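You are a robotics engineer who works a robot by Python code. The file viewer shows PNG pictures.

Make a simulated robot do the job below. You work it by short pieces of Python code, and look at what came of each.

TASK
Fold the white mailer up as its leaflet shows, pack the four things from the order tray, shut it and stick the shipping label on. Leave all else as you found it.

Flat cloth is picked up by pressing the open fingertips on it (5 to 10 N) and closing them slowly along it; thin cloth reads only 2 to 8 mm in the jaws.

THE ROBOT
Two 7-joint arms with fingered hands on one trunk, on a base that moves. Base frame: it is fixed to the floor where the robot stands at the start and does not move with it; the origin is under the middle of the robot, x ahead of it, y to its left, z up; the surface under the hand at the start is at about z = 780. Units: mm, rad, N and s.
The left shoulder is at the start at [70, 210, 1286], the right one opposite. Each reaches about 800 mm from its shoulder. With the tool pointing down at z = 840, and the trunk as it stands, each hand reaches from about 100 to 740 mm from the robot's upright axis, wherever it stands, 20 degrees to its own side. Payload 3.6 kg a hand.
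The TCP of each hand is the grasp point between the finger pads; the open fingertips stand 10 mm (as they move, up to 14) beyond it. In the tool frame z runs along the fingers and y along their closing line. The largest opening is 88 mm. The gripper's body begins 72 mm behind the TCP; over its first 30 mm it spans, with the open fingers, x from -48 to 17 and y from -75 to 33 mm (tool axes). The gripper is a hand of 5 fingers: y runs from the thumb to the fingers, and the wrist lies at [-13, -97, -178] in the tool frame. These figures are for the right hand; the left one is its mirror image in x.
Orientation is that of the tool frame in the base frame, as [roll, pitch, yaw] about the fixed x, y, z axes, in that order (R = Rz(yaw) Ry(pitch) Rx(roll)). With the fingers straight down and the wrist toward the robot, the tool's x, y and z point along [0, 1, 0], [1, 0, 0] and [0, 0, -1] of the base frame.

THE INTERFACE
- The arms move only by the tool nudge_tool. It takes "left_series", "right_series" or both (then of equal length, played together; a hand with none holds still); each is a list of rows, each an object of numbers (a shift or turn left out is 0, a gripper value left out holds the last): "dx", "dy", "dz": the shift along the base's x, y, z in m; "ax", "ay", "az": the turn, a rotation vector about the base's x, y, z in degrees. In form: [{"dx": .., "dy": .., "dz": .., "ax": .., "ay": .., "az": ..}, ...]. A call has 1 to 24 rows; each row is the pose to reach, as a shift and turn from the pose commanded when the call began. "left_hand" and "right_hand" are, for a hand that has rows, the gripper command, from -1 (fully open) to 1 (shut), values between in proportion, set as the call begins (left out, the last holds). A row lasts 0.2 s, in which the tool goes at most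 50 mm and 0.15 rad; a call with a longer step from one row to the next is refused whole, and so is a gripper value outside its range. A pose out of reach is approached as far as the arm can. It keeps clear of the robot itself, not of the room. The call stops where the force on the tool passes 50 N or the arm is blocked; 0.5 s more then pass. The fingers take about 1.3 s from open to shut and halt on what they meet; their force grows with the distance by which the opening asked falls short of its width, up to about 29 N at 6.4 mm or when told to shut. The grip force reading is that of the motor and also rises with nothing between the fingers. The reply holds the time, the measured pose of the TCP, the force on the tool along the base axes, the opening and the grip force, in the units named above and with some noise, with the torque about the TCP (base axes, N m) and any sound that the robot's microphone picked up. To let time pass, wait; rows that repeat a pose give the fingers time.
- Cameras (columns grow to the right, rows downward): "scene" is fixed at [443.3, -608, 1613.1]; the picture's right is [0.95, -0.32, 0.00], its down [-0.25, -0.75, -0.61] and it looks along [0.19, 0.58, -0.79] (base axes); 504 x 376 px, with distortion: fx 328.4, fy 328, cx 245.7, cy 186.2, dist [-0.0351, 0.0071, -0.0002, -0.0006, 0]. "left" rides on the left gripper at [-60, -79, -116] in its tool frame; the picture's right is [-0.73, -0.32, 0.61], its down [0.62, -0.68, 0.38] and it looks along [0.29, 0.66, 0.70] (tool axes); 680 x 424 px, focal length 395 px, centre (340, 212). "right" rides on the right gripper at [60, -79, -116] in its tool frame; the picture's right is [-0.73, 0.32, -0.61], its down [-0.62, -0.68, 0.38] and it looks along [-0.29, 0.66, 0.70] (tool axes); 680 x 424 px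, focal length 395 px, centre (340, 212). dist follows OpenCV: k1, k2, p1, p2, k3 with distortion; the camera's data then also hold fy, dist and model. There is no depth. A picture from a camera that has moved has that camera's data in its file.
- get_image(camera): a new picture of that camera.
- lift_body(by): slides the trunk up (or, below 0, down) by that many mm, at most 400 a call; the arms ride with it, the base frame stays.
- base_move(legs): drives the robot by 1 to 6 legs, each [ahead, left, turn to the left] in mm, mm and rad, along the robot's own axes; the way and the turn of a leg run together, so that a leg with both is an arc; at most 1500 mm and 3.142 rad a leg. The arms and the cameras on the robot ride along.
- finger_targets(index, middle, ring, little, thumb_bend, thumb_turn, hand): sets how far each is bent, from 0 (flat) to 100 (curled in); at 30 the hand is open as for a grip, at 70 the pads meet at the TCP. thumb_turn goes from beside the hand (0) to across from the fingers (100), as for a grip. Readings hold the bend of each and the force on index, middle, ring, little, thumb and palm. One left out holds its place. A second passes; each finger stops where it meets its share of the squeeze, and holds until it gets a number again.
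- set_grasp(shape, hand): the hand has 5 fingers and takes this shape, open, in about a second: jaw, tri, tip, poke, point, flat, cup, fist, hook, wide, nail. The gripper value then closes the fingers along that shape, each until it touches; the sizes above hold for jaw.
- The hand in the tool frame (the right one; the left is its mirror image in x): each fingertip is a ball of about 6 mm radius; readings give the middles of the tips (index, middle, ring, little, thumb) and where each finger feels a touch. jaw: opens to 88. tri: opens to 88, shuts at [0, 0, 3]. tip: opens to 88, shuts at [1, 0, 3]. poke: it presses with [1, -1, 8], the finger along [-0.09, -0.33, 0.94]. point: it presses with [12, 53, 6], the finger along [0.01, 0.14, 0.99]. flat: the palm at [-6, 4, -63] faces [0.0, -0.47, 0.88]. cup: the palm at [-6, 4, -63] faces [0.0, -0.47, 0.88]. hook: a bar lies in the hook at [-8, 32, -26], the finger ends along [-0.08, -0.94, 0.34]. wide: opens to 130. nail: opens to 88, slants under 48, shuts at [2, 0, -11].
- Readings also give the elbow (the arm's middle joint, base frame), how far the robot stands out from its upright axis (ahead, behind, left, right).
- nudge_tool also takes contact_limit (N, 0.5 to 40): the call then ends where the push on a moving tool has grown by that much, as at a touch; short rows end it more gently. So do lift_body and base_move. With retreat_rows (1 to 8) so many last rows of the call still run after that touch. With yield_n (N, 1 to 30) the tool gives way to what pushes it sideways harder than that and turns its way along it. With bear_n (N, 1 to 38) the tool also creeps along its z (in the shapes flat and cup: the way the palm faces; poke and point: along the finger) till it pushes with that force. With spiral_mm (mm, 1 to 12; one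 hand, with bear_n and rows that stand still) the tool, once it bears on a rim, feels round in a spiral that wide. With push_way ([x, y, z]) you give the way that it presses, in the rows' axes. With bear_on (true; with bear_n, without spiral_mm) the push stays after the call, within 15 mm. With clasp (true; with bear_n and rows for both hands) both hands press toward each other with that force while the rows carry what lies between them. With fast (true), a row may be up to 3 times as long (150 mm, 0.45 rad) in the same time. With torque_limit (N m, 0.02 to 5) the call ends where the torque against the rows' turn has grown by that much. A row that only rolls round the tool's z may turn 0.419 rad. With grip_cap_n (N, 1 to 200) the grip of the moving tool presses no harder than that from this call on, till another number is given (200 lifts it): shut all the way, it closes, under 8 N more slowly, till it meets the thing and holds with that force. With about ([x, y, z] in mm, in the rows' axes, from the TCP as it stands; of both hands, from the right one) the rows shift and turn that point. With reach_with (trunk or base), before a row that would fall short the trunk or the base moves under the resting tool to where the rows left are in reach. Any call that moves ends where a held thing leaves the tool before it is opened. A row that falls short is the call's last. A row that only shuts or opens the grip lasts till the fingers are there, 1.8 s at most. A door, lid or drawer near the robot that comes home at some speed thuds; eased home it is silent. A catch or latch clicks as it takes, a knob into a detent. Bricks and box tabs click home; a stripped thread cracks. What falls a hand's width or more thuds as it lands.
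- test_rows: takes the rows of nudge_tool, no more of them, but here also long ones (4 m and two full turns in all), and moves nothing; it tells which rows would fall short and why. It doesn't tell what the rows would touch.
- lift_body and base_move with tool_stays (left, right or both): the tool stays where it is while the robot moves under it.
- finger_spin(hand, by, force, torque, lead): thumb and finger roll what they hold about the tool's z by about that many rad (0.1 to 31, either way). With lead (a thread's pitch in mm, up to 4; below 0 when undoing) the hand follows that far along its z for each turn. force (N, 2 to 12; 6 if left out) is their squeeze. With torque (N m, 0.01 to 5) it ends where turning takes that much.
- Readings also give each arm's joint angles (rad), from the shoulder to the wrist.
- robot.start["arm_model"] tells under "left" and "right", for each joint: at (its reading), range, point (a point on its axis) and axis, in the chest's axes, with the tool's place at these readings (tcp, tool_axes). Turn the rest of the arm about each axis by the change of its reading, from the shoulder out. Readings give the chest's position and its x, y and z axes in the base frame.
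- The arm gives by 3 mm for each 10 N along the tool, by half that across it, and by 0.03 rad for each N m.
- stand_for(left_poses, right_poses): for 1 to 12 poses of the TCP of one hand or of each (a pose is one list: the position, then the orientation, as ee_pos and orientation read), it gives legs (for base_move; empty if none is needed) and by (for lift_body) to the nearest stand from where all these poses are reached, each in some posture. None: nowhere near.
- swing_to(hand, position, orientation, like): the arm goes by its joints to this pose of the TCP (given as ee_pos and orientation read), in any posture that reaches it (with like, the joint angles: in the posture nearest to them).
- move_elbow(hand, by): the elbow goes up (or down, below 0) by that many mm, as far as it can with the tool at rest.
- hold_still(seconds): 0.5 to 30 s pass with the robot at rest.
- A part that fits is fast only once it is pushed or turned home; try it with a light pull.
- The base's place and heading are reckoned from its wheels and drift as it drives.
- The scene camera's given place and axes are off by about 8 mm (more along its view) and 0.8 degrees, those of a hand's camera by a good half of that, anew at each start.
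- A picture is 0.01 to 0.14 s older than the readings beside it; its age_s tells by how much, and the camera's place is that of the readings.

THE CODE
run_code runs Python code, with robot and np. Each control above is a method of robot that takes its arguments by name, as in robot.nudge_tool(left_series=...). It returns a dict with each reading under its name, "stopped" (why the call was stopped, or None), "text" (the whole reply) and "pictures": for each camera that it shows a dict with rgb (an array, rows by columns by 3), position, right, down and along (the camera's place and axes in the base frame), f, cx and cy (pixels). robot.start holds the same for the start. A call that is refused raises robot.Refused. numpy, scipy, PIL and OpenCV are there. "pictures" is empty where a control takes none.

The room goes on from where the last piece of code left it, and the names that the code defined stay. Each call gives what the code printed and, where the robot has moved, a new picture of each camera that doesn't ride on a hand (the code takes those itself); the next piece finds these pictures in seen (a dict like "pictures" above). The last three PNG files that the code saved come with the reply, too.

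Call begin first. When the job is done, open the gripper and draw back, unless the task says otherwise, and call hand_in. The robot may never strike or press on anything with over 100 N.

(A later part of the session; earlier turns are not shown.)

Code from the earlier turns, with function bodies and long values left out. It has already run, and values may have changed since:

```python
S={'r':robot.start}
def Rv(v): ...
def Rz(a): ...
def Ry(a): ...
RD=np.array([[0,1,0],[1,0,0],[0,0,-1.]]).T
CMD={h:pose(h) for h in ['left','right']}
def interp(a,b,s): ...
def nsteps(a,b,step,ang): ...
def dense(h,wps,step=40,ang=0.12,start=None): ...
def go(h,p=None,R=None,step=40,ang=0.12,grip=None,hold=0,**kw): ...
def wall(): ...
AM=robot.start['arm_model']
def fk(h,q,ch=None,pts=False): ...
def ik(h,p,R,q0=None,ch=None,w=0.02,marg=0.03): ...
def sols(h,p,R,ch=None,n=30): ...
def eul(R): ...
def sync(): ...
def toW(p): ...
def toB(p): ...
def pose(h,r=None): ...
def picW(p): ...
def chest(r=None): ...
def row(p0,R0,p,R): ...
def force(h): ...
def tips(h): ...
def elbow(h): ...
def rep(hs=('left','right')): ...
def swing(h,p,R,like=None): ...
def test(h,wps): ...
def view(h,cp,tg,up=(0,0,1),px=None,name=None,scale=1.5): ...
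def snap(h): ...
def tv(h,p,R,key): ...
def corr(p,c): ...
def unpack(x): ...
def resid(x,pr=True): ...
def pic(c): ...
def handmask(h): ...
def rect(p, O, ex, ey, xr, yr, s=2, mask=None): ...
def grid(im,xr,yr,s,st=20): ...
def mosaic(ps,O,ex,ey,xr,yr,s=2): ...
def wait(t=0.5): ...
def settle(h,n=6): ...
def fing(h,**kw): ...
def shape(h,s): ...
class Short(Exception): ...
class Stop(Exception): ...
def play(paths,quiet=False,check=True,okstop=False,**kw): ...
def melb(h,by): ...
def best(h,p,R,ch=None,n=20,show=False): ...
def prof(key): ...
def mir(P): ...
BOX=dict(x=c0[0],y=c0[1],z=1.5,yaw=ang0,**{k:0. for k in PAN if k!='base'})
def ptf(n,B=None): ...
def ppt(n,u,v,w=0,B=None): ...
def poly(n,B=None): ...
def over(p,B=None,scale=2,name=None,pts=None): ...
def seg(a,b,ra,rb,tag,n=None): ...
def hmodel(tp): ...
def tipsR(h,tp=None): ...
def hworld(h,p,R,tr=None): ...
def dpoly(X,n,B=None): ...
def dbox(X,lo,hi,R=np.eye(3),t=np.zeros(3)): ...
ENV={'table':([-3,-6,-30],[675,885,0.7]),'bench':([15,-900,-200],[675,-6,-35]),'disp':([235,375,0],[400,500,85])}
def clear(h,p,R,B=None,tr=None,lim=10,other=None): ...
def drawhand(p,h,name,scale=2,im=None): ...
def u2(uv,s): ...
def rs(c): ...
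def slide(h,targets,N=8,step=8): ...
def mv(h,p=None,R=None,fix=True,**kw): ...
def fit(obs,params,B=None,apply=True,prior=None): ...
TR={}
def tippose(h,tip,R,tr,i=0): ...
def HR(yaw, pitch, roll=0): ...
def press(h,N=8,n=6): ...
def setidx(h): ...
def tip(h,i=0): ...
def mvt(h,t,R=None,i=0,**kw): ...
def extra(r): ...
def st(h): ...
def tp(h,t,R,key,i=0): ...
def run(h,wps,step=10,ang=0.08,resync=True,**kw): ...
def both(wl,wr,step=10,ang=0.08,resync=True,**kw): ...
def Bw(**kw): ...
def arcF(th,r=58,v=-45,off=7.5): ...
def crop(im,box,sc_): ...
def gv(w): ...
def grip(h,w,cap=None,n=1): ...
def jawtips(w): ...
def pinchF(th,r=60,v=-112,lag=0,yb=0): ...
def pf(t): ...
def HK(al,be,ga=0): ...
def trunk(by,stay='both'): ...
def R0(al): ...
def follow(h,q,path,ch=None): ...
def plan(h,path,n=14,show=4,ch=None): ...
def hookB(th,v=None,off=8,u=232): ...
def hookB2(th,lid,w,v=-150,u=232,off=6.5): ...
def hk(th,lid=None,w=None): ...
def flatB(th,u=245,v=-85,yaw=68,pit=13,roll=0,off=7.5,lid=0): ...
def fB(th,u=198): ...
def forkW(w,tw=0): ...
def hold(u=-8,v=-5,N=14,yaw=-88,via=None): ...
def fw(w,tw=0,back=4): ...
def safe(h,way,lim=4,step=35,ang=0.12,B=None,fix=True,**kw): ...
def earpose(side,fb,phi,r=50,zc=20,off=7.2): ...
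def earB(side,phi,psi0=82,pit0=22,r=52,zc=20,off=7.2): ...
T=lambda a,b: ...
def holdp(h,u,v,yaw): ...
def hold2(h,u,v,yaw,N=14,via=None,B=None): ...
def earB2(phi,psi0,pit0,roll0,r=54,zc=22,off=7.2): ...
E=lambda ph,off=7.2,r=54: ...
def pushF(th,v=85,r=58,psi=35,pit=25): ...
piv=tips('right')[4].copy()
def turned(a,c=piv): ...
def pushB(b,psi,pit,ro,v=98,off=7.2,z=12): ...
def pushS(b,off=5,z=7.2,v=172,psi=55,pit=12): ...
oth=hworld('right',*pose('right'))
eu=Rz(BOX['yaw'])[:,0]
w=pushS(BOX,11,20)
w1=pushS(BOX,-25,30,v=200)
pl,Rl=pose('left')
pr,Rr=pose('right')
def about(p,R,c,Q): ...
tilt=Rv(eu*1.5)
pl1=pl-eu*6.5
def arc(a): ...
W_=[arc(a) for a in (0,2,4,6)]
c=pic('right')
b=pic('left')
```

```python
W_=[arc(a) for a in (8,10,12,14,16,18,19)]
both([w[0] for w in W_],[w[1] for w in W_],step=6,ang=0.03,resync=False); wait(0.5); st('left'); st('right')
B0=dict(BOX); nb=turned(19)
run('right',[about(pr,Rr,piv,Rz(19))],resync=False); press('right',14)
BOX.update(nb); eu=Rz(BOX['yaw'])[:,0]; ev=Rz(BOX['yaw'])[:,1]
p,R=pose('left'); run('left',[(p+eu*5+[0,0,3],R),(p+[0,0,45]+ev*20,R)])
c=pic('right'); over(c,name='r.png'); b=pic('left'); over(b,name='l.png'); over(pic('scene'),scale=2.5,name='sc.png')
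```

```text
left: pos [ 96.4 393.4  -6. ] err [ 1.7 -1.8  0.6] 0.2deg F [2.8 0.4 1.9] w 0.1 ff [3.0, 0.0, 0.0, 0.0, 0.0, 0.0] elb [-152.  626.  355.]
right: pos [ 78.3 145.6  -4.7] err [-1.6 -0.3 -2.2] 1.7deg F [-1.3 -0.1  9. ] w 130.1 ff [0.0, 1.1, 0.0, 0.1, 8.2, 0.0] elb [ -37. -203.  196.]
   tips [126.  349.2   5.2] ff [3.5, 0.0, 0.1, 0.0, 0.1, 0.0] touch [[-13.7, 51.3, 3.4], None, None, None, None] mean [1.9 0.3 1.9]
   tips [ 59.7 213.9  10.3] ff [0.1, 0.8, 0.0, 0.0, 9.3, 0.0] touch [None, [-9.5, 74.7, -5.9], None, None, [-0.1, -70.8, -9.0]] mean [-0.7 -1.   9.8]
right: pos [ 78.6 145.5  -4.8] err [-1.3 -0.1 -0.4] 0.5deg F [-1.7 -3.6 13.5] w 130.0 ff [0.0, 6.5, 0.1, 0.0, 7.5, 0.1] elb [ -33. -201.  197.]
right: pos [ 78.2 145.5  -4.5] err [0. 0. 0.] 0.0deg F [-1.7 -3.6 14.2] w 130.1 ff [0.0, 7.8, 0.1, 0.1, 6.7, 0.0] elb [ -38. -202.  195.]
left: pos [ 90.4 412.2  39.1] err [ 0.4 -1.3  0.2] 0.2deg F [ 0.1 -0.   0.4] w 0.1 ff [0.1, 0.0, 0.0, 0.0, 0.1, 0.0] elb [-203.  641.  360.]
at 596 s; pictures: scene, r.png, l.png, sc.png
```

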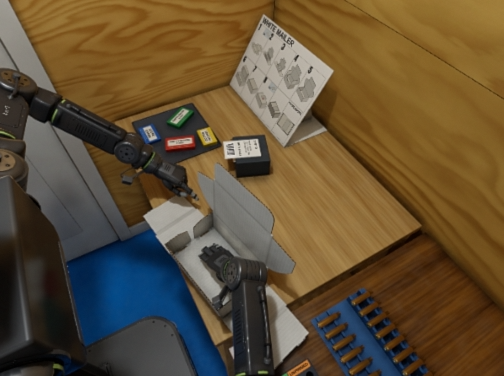

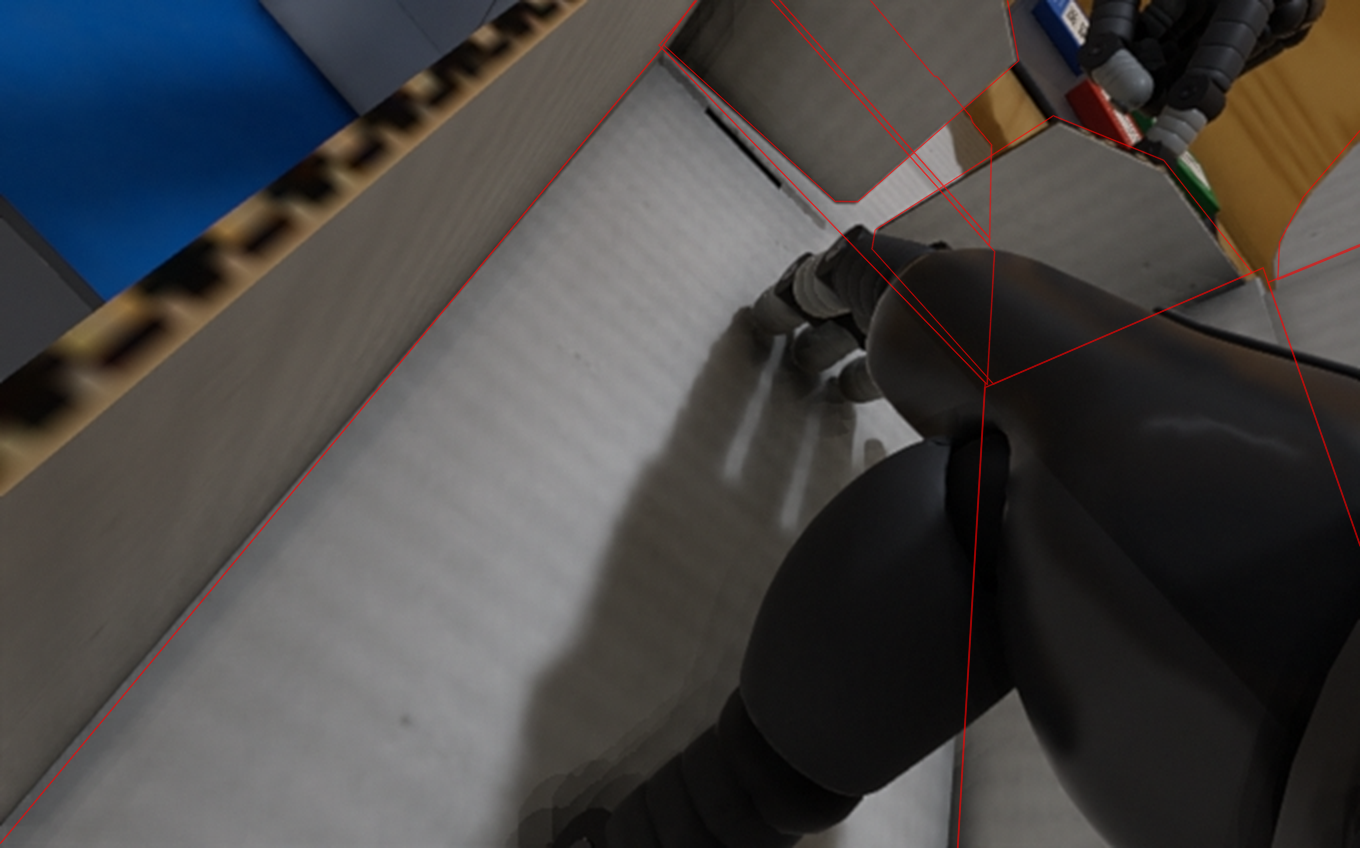

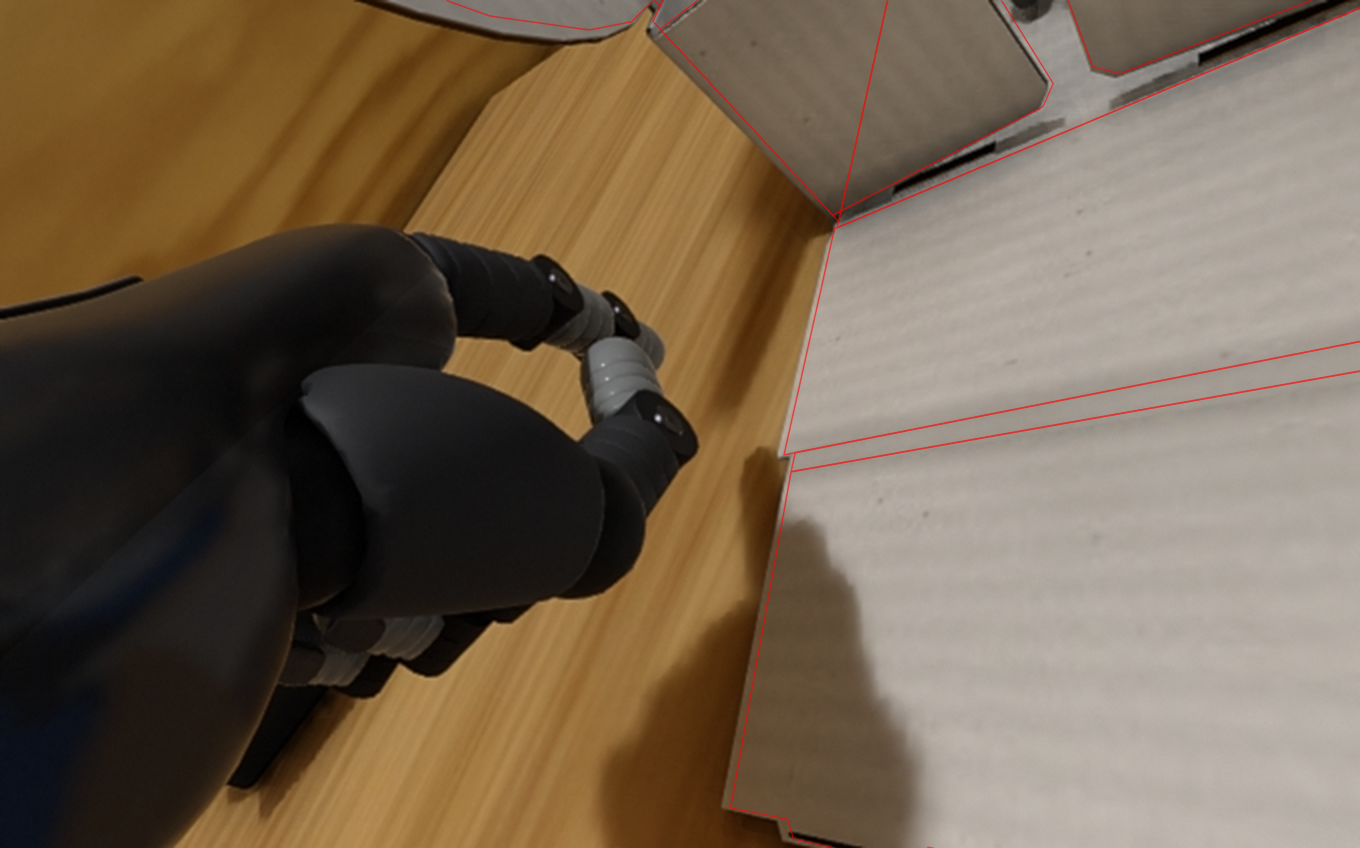

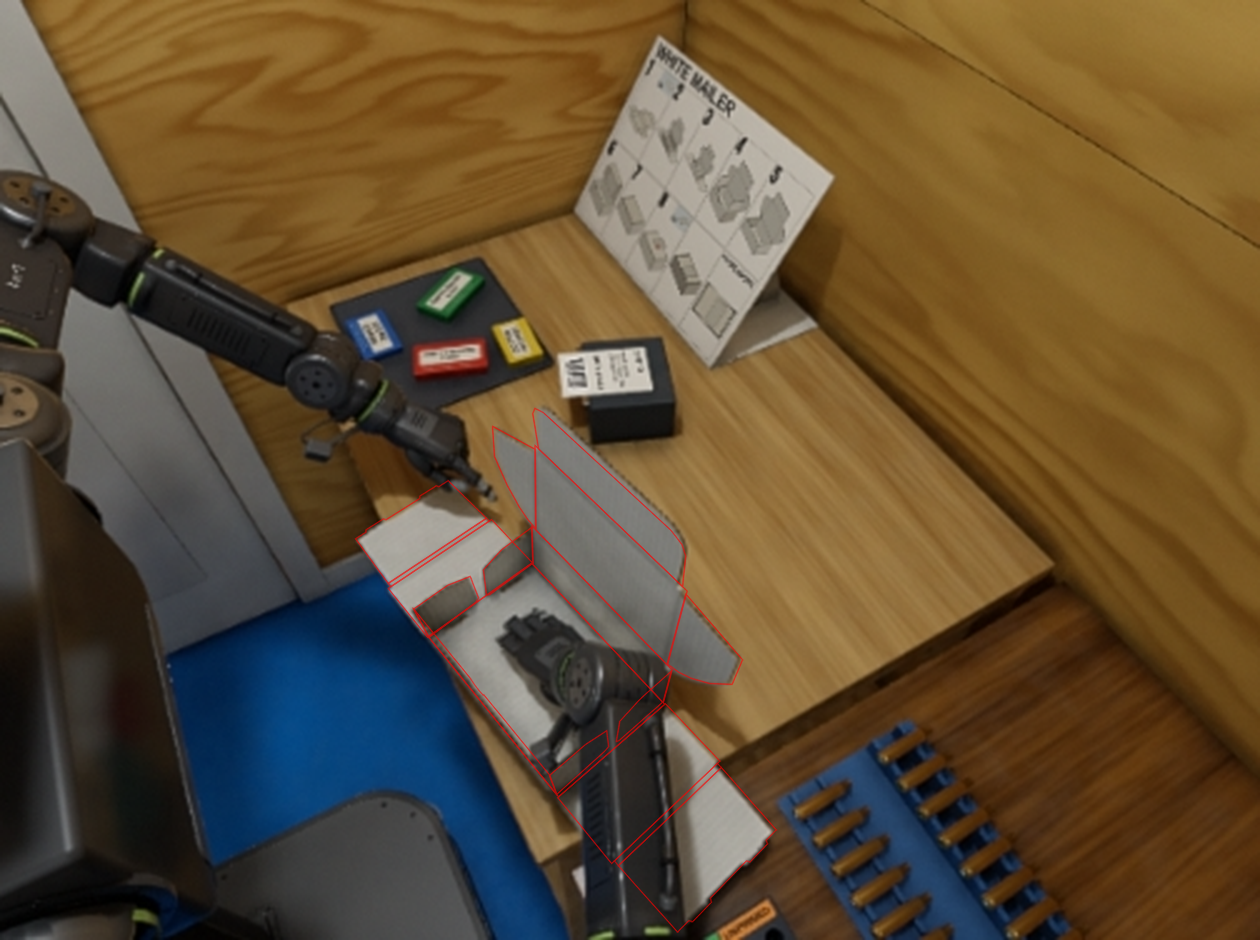

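```python
ENV['tray']=([30,575,0],[300,870,22])
def liftL(th,off=7.5,dz=0):
    r=np.interp(th,[0,15,45,70],[143,140,100,66]); u=np.interp(th,[0,12,50],[-54,-54,-25])
    psi=np.interp(th,[0,15,60],[47,47,70]); pit=np.interp(th,[0,30,90],[12,12,20])
    b=Bw(SL=th); t=ppt('SL',u,112.5+r,-off,b)+[0,0,dz]
    return tp('left',t,HR(BOX['yaw']-psi,pit),'flat',1),b
oth=hworld('right',*pose('right'))
w,b=liftL(0,dz=-10); print('pre',w[0].round(),clear('left',*w,B=b,tr=TR['flat'],lim=12,other=oth))
ths=[0,5,10,15,25,35,45,60,75,90]
for th in ths:
    w,b=liftL(th); print(th,w[0].round(),clear('left',*w,B=b,tr=TR['flat'],lim=10,other=oth))
w=liftL(0,dz=-10)[0]; hd=Rz(BOX['yaw']-47)[:,0]
way=[(w[0]-hd*45+[0,0,70],w[1]),(w[0]-hd*45,w[1]),w]
CMD['left']=pose('left'); test('left',way+[liftL(t)[0] for t in ths])
m,Q=follow('left',np.array(S['r']['left_joint angles']),dense('left',way+[liftL(t)[0] for t in ths],30,0.15)); print(m); print(np.round(Q[::3],2)); print(AM['left']['range'])
```

```text
pre [-86. 437. -66.] {'IL': ('middle2', -1.2), 'table': ('ringT', 5.9)}
0 [-86. 437. -56.] {'IL': ('middle2', -7.1), 'table': ('ringT', 5.9)}
5 [-86. 437. -44.] {'IL': ('middle2', -6.7), 'table': ('ringT', 9.3)}
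10 [-85. 435. -32.] {'IL': ('middle2', -6.4)}
15 [-82. 432. -20.] {'IL': ('middle2', -6.3)}
25 [-68. 421.  -2.] {'IL': ('middle1', -5.5)}
35 [-53. 407.  11.] {'IL': ('indexT', -3.8)}
45 [-37. 394.  19.] {'PL': ('middleT', 9.8), 'IL': ('indexT', -2.8)}
60 [-21. 374.  21.] {'SL': ('middleT', 0.5), 'PL': ('indexT', -0.1), 'IL': ('indexT', 0.0)}
75 [-17. 354.  21.] {'SL': ('middleT', 0.5), 'PL': ('indexT', 5.1), 'IL': ('index2', 9.2)}
90 [-14. 339.  28.] {'eFL': ('middleT', 3.2), 'SL': ('middleT', 0.5), 'PL': ('indexT', 5.7)}
every row is in reach
0.24253605591743055
[[ 1.   1.6 -1.8  2.1  1.7 -0.1 -0.6]
 [ 0.7  1.7 -1.7  2.2  1.2  0.3 -0.2]
 [ 0.5  1.8 -1.9  2.1  1.1  0.7 -0.3]
 [ 0.5  1.6 -2.1  1.9  1.2  0.9 -0.4]
 [ 0.5  1.5 -2.   1.9  1.3  0.9 -0.4]
 [ 0.5  1.6 -2.   2.   1.3  0.8 -0.5]
 [ 0.6  1.7 -1.8  2.1  1.   0.5 -0.2]
 [ 0.6  1.6 -1.6  2.2  0.5  0.2  0.3]]
[[-1.15192, 2.96706], [-0.40143, 2.56563], [-2.56563, 2.56563], [0.03491, 2.51327], [-2.86234, 2.86234], [-1.41372, 1.41372], [-3.00197, 3.00197]]
at 596 s; pictures: scene
```

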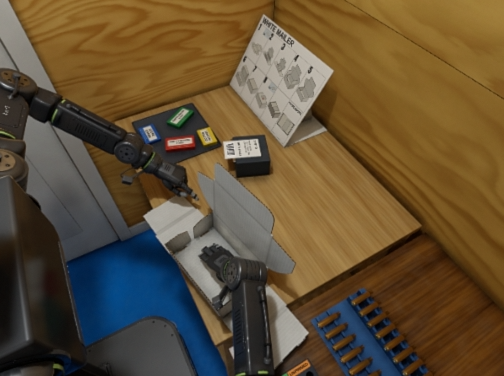

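```python
def liftL(th,off=7.5,dz=0):
    r=np.interp(th,[0,15,45,70],[143,140,100,64]); u=np.interp(th,[0,12,50],[-55,-55,-25])
    psi=np.interp(th,[0,15,60],[47,47,74]); pit=np.interp(th,[0,30,90],[6,8,20])
    b=Bw(SL=th); t=ppt('SL',u,112.5+r,-off,b)+[0,0,dz]
    return tp('left',t,HR(BOX['yaw']-psi,pit),'flat',1),b
w=liftL(0,dz=-16)[0]; print(clear('left',*w,tr=TR['flat'],lim=12))
p,R=pose('left')
safe('left',[(p+[-40,30,20],R),(w[0]-hd*35+[0,0,90],w[1])],fix=False)
shape('left','flat')
safe('left',[(w[0]-hd*45+[0,0,40],w[1]),(w[0]-hd*45,w[1]),(w[0]-hd*12,w[1])],lim=3,step=20)
b=pic('left'); over(b,name='l.png'); print(tips('left'))
```

```text
{'IL': ('middle2', 7.0), 'table': ('ringT', 7.2)}
left: pos [-111.5  455.5    6. ] err [-0.7  1.6 -4.3] 0.2deg F [ 0.3  0.1 -0.2] w 0.1 ff [0.0, 0.0, 0.0, 0.1, 0.0, 0.0] elb [-475.  410.  199.]
left: pos [-92.5 441.  -79.2] err [0. 0. 0.] 0.0deg F [ 0.1 -0.1  0.5] w 0.1 ff [0.0, 0.0, 0.1, 0.0, 0.1, 0.0] elb [-442.  415.  163.]
[[-52.2 400.4 -23.4]
 [-32.6 410.1 -16.2]
 [-29.1 429.4 -18.6]
 [-35.  457.7 -20.3]
 [-95.7 402.  -19.3]]
at 606 s; pictures: scene, l.png
```

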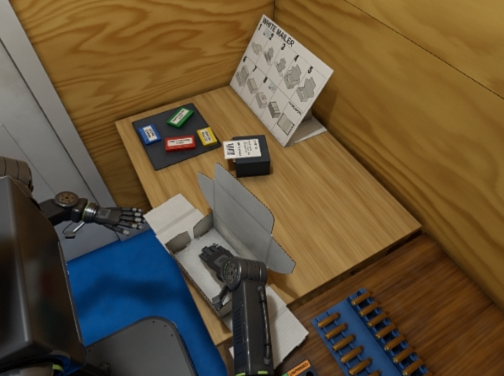

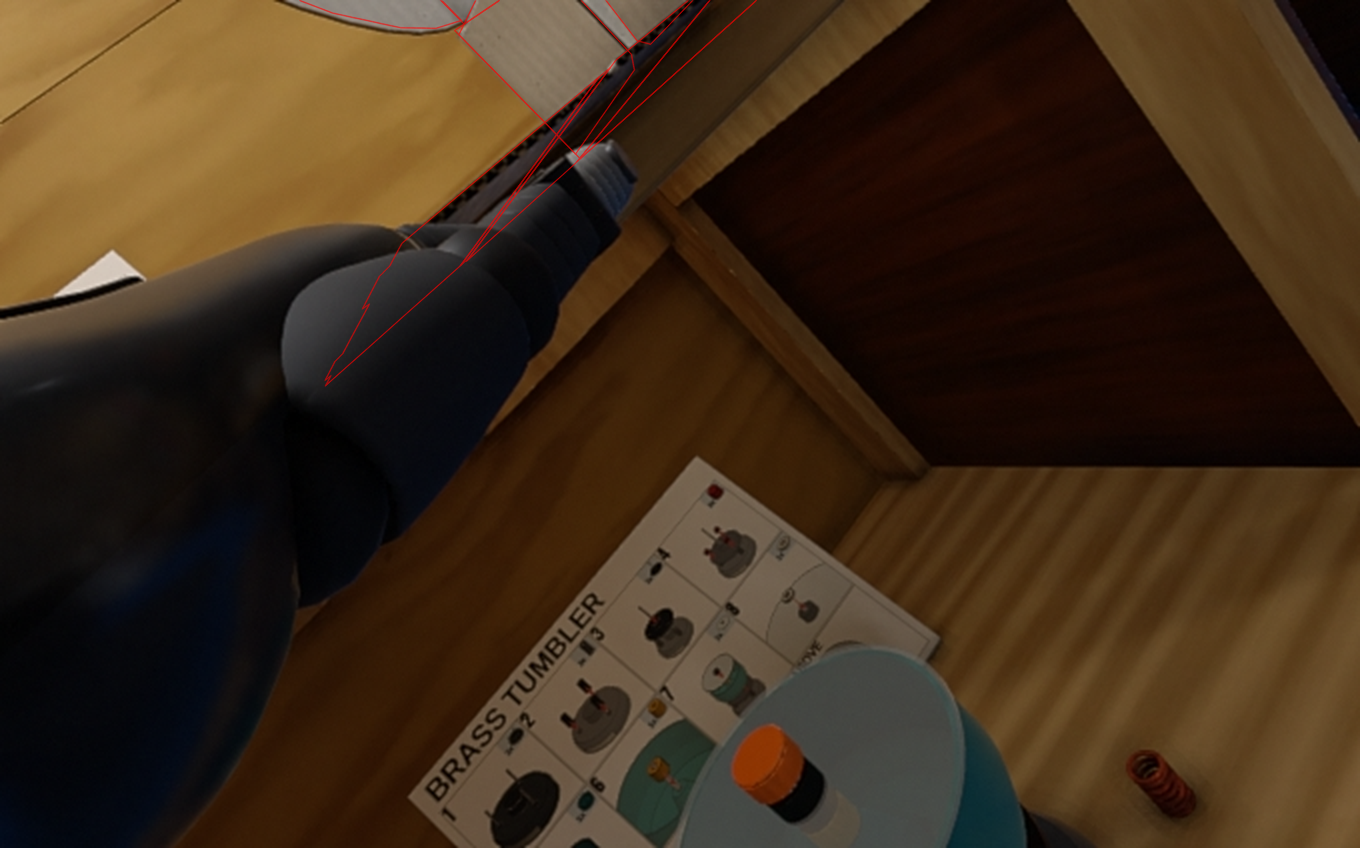

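```python
print(tipsR('left').round(1), S['r']['left_joint angles'])
run('left',[w]+[liftL(t)[0] for t in (0,5,10,15)],step=8); st('left')
run('left',[liftL(t)[0] for t in (25,35)],step=8); st('left')
b=pic('left'); over(b,B=Bw(SL=37),name='l.png'); c=pic('right'); over(c,B=Bw(SL=37),name='r.png')
```

```text
[[ 10.4  77.4 -17.2]
 [ -8.8  90.1 -17.8]
 [-26.6  81.9 -20.2]
 [-46.4  63.2 -30.1]
 [ 34.1  48.6 -40. ]] [-0.819, 0.211, 0.536, 1.752, 1.97, -1.033, -1.869]
left: pos [-79.5 428.2 -27.3] err [-0.1 -1.1 -1.3] 0.2deg F [-0.1  0.3 -1.1] w 0.1 ff [0.0, 0.6, 0.1, 0.1, 0.0, 0.0] elb [-458.  425.  189.]
   tips [-38.2 386.8  27.2] ff [0.0, 0.6, 0.1, 0.1, 0.0, 0.0] touch [None, [6.9, 84.2, -32.1], None, None, None] mean 
left: pos [-48.9 407.5   7.2] err [0.3 0.8 1. ] 0.3deg F [ 1.1 -0.2 -1.3] w 0.1 ff [0.0, 1.2, 0.0, 0.1, 0.0, 0.0] elb [-430.  477.  189.]
   tips [-14.9 357.1  59.1] ff [0.0, 1.2, 0.0, 0.1, 0.0, 0.0] touch [None, [5.1, 94.5, -14.5], None, None, None] mean
at 611 s; pictures: scene, l.png, r.png
```

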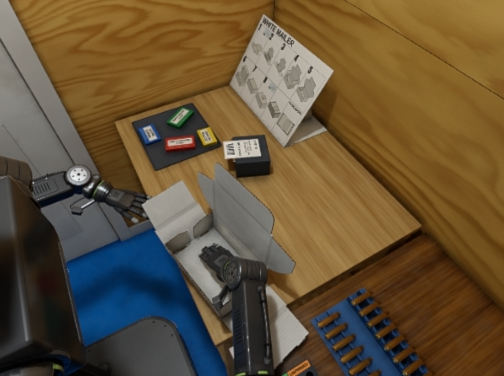

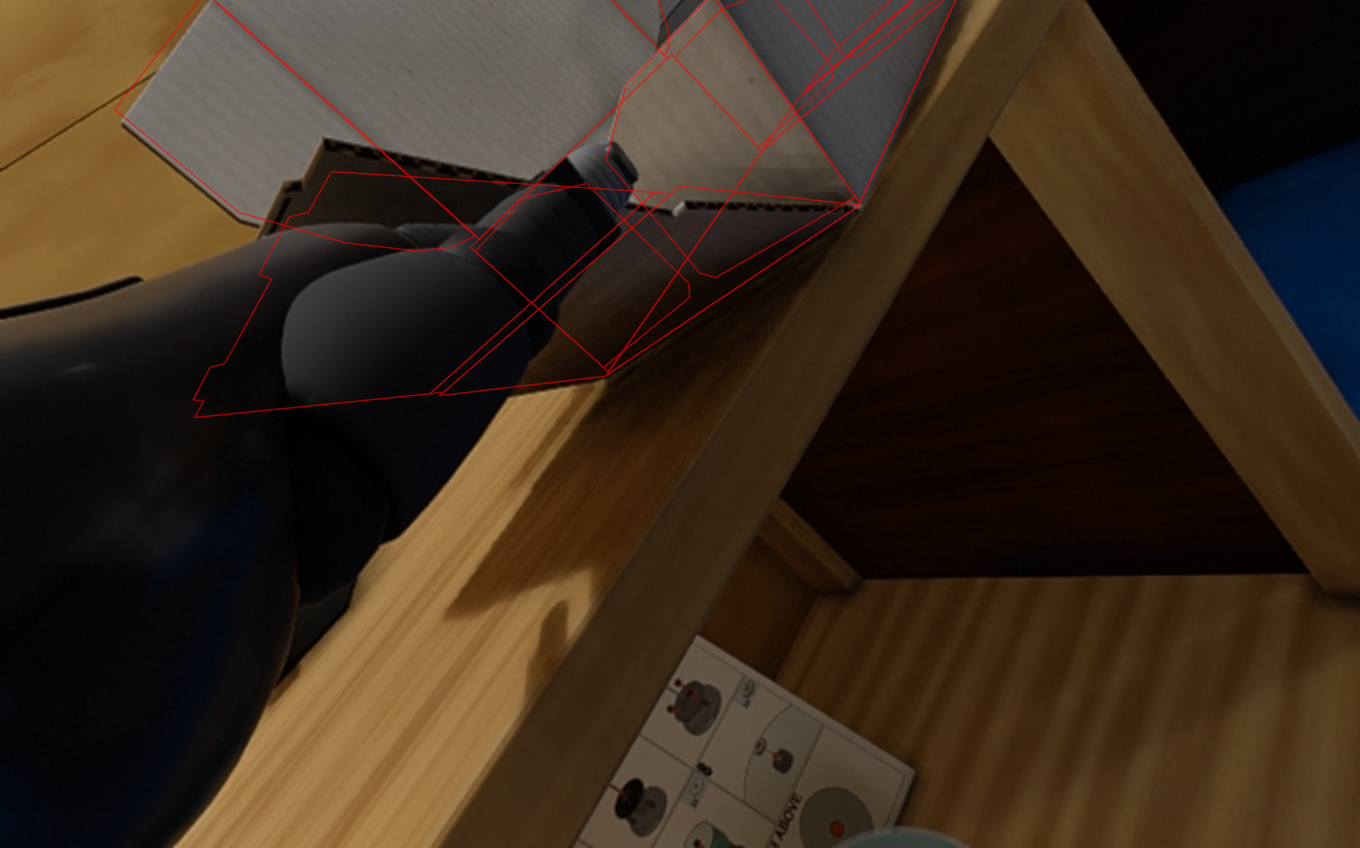

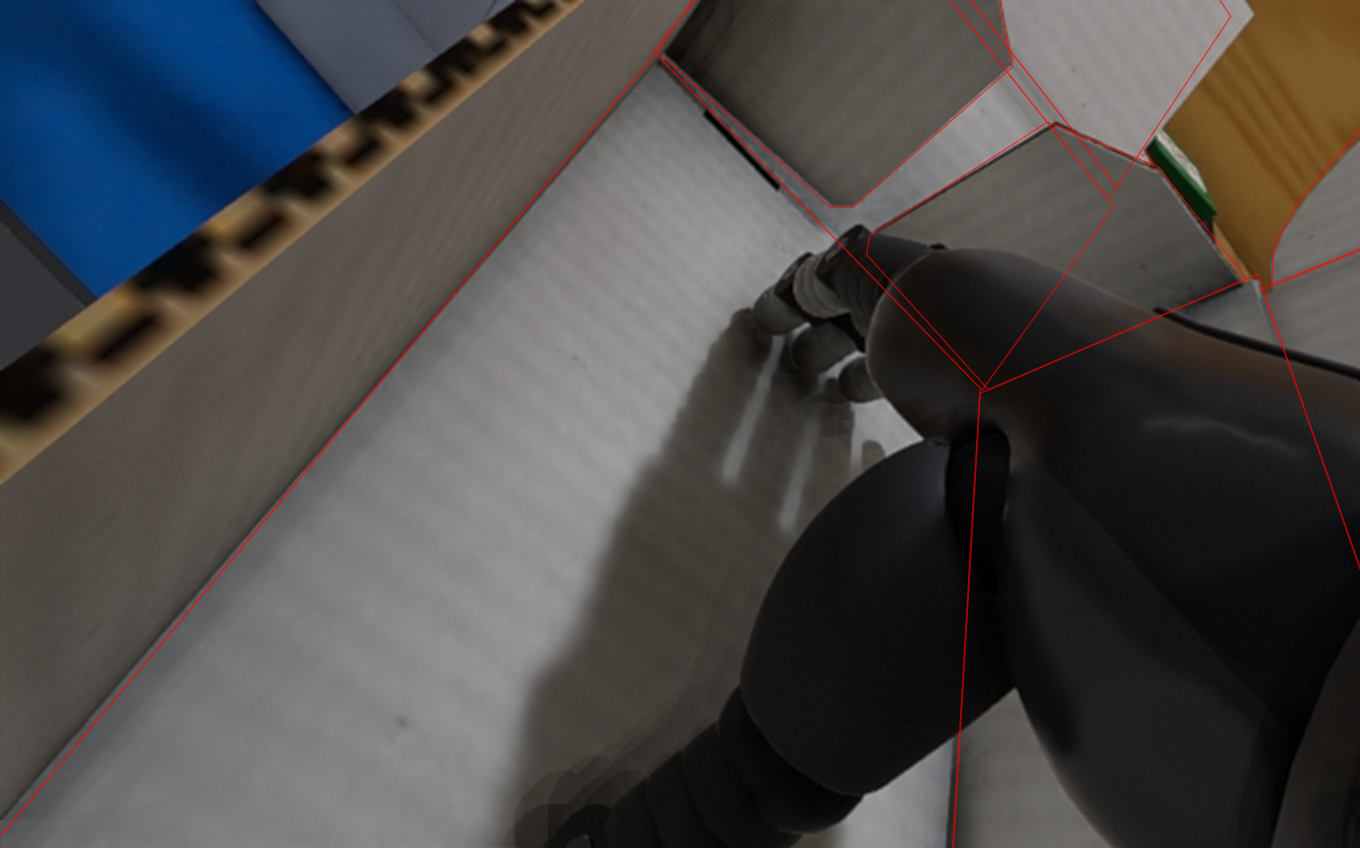

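```python
run('left',[liftL(t)[0] for t in (45,60,70,80)],step=8); st('left')
for th in (85,89,92):
    play({'left':dense('left',[liftL(th)[0]],3)}); r=wait(0.5)
    t=tip('left',1); l=Rz(BOX['yaw']).T@(t-ppt('base',0,112.5))
    print(th,'tip ang',round(np.degrees(np.arctan2(l[2],l[1]))+np.degrees(np.arcsin(7/np.hypot(l[1],l[2]))),1),r['left_finger forces'],force('left'))
    if sum(r['left_finger forces'])>5: break
b=pic('left'); over(b,B=Bw(SL=90),name='l.png'); c=pic('right'); over(c,B=Bw(SL=90),name='r.png'); over(pic('scene'),B=Bw(SL=90),scale=2.5,name='sc.png')
```

```text
left: pos [-12.3 351.3  23. ] err [-0.8 -0.3  2.5] 1.4deg F [-0.8  1.   7.7] w 0.1 ff [0.0, 7.5, 0.1, 0.1, 0.1, 0.0] elb [-360.  537.  183.]
   tips [  9.2 288.   66.9] ff [0.0, 7.5, 0.1, 0.1, 0.1, 0.0] touch [None, [5.5, 103.1, -27.2], None, None, None] mean 
85 tip ang 87.0 [0.0, 15.3, 0.1, 0.1, 0.0, 0.0] [ 0.4  2.1 14.2]
at 615 s; pictures: scene, l.png, r.png, sc.png
```

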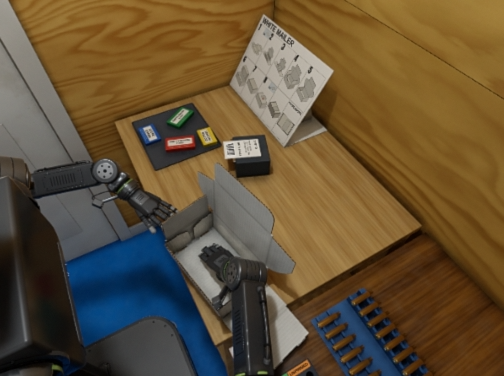

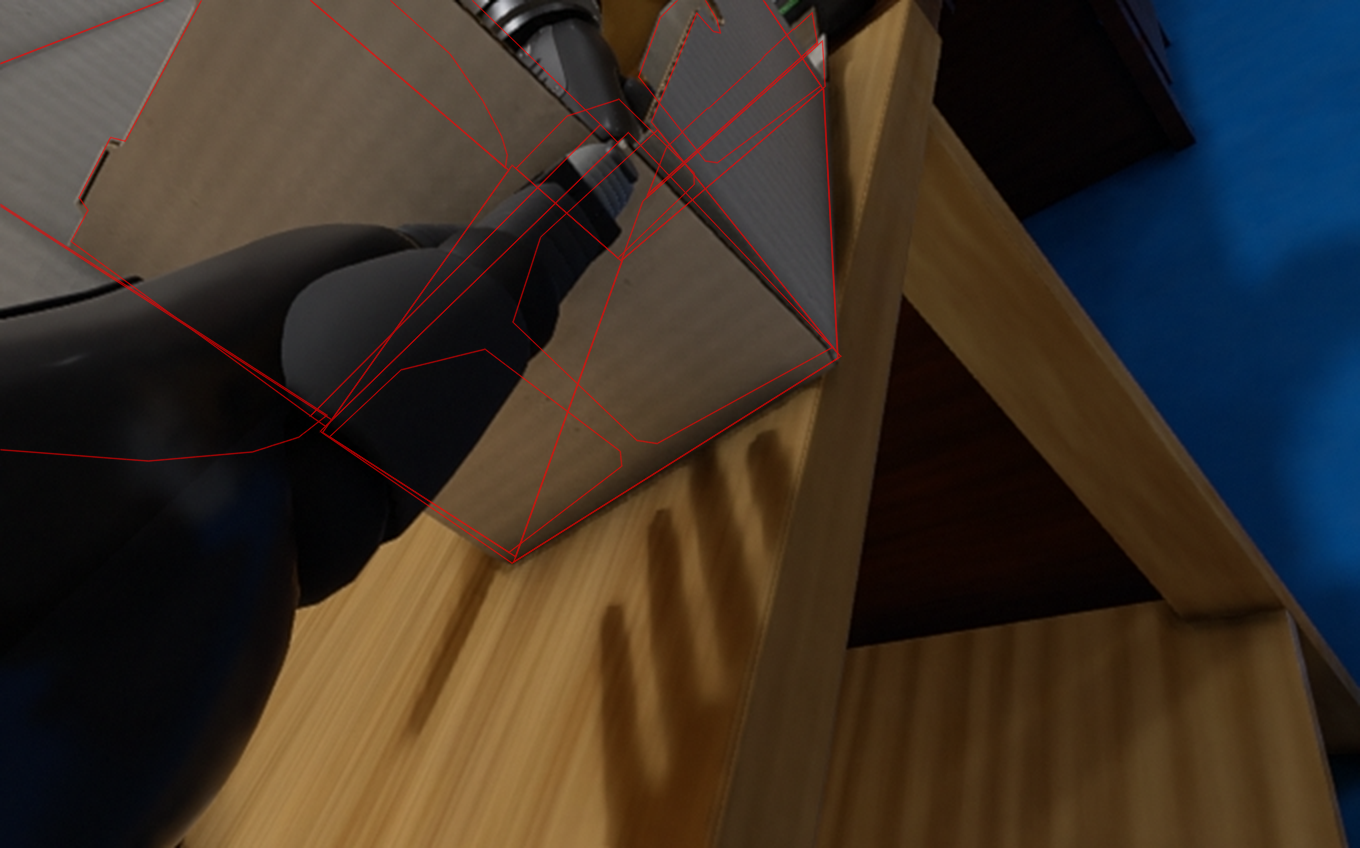

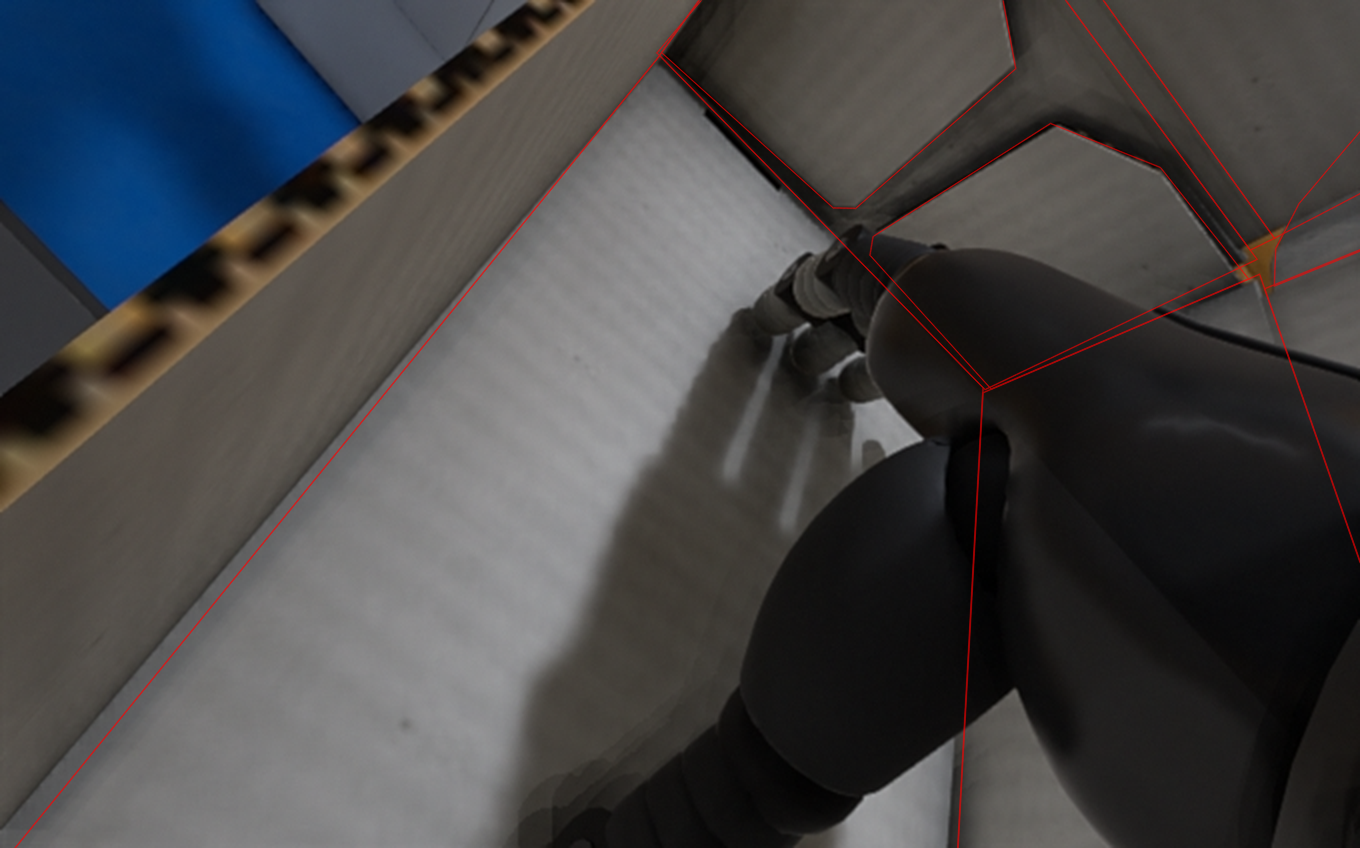

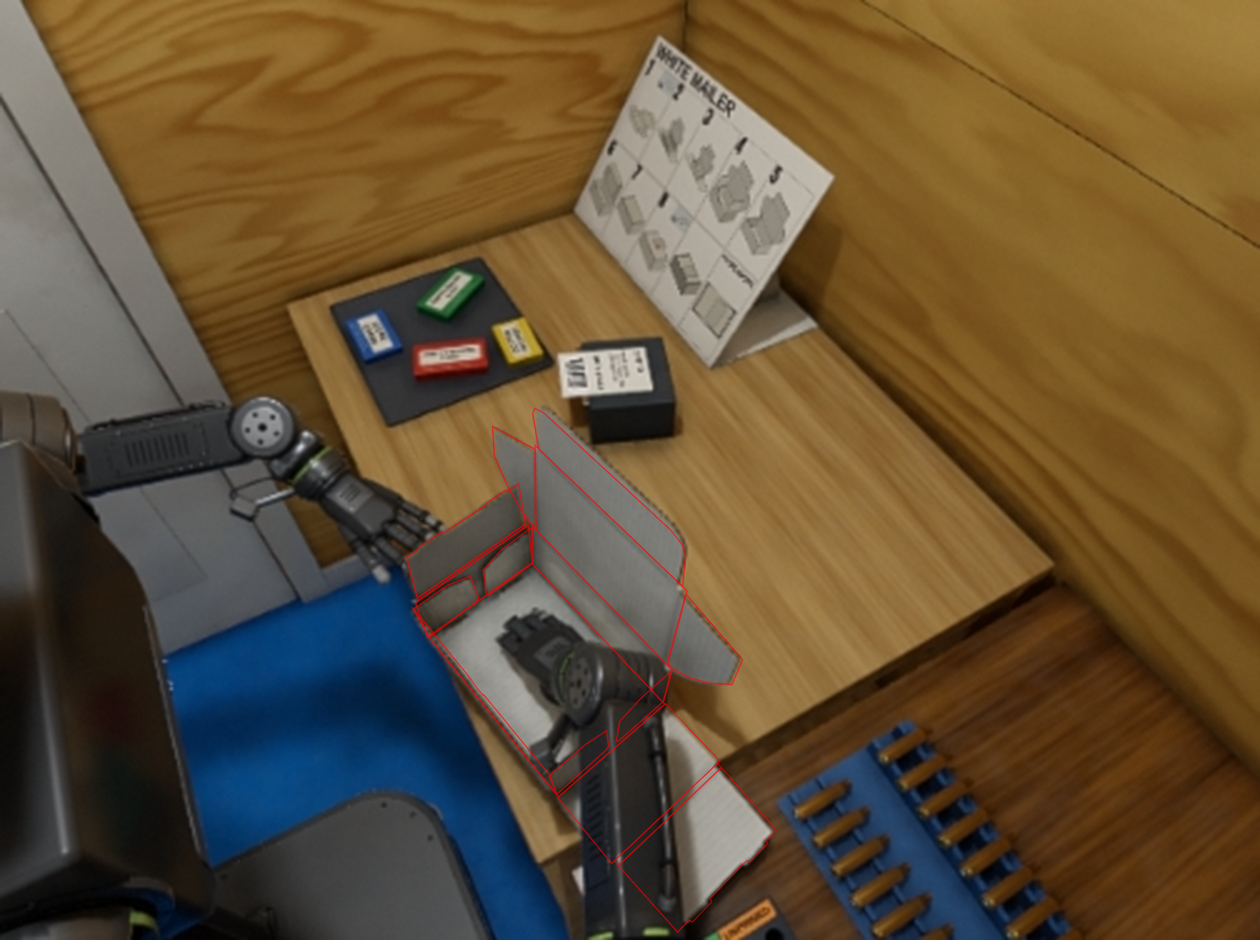

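```python
print(tips('left'), S['r']['left_touch'])
p,R=pose('left')
run('left',[(p+[0,0,12]+ev*2,R)],step=4); st('left'); print(tips('left'))
c=pic('right'); over(c,B=Bw(SL=88),name='r0.png')
run('left',[(p+[0,0,16]+ev*25,R),(p+[0,0,10]+ev*75,R)],step=8); st('left')
b=pic('left'); over(b,B=Bw(SL=58),name='l.png'); c=pic('right'); over(c,B=Bw(SL=58),name='r.png')
```

```text
[[ 13.4 284.1  73.6]
 [ 35.  281.5  83.6]
 [ 45.6 298.7  79. ]
 [ 53.1 326.6  81.6]
 [-26.  303.7  84.7]] [None, [7.5, 99.2, -21.1], None, None, None]
left: pos [ -9.6 349.1  40.8] err [ 0.8  0.1 -1.2] 0.3deg F [ 0.2  2.8 14.5] w 0.1 ff [0.0, 16.7, 0.1, 0.0, 0.0, 0.0] elb [-363.  537.  191.]
   tips [ 13.3 285.   84.3] ff [0.0, 16.7, 0.1, 0.0, 0.0, 0.0] touch [None, [5.8, 93.3, -12.9], None, None, None] mean 
[[ 13.3 285.   84.3]
 [ 34.1 286.3  85.6]
 [ 46.2 300.7  89.5]
 [ 53.6 328.6  92.1]
 [-25.4 305.6  95.4]]
left: pos [-26.2 417.9  33.8] err [-0.4 -2.4 -6.2] 2.0deg F [ 1.   0.1 -0.4] w 0.1 ff [0.0, 0.0, 0.0, 0.1, 0.0, 0.0] elb [-380.  548.  209.]
   tips [ -1.9 353.7  75.8] ff [0.0, 0.0, 0.0, 0.1, 0.0, 0.0] touch None mean
at 619 s; pictures: scene, r0.png, l.png, r.png
```

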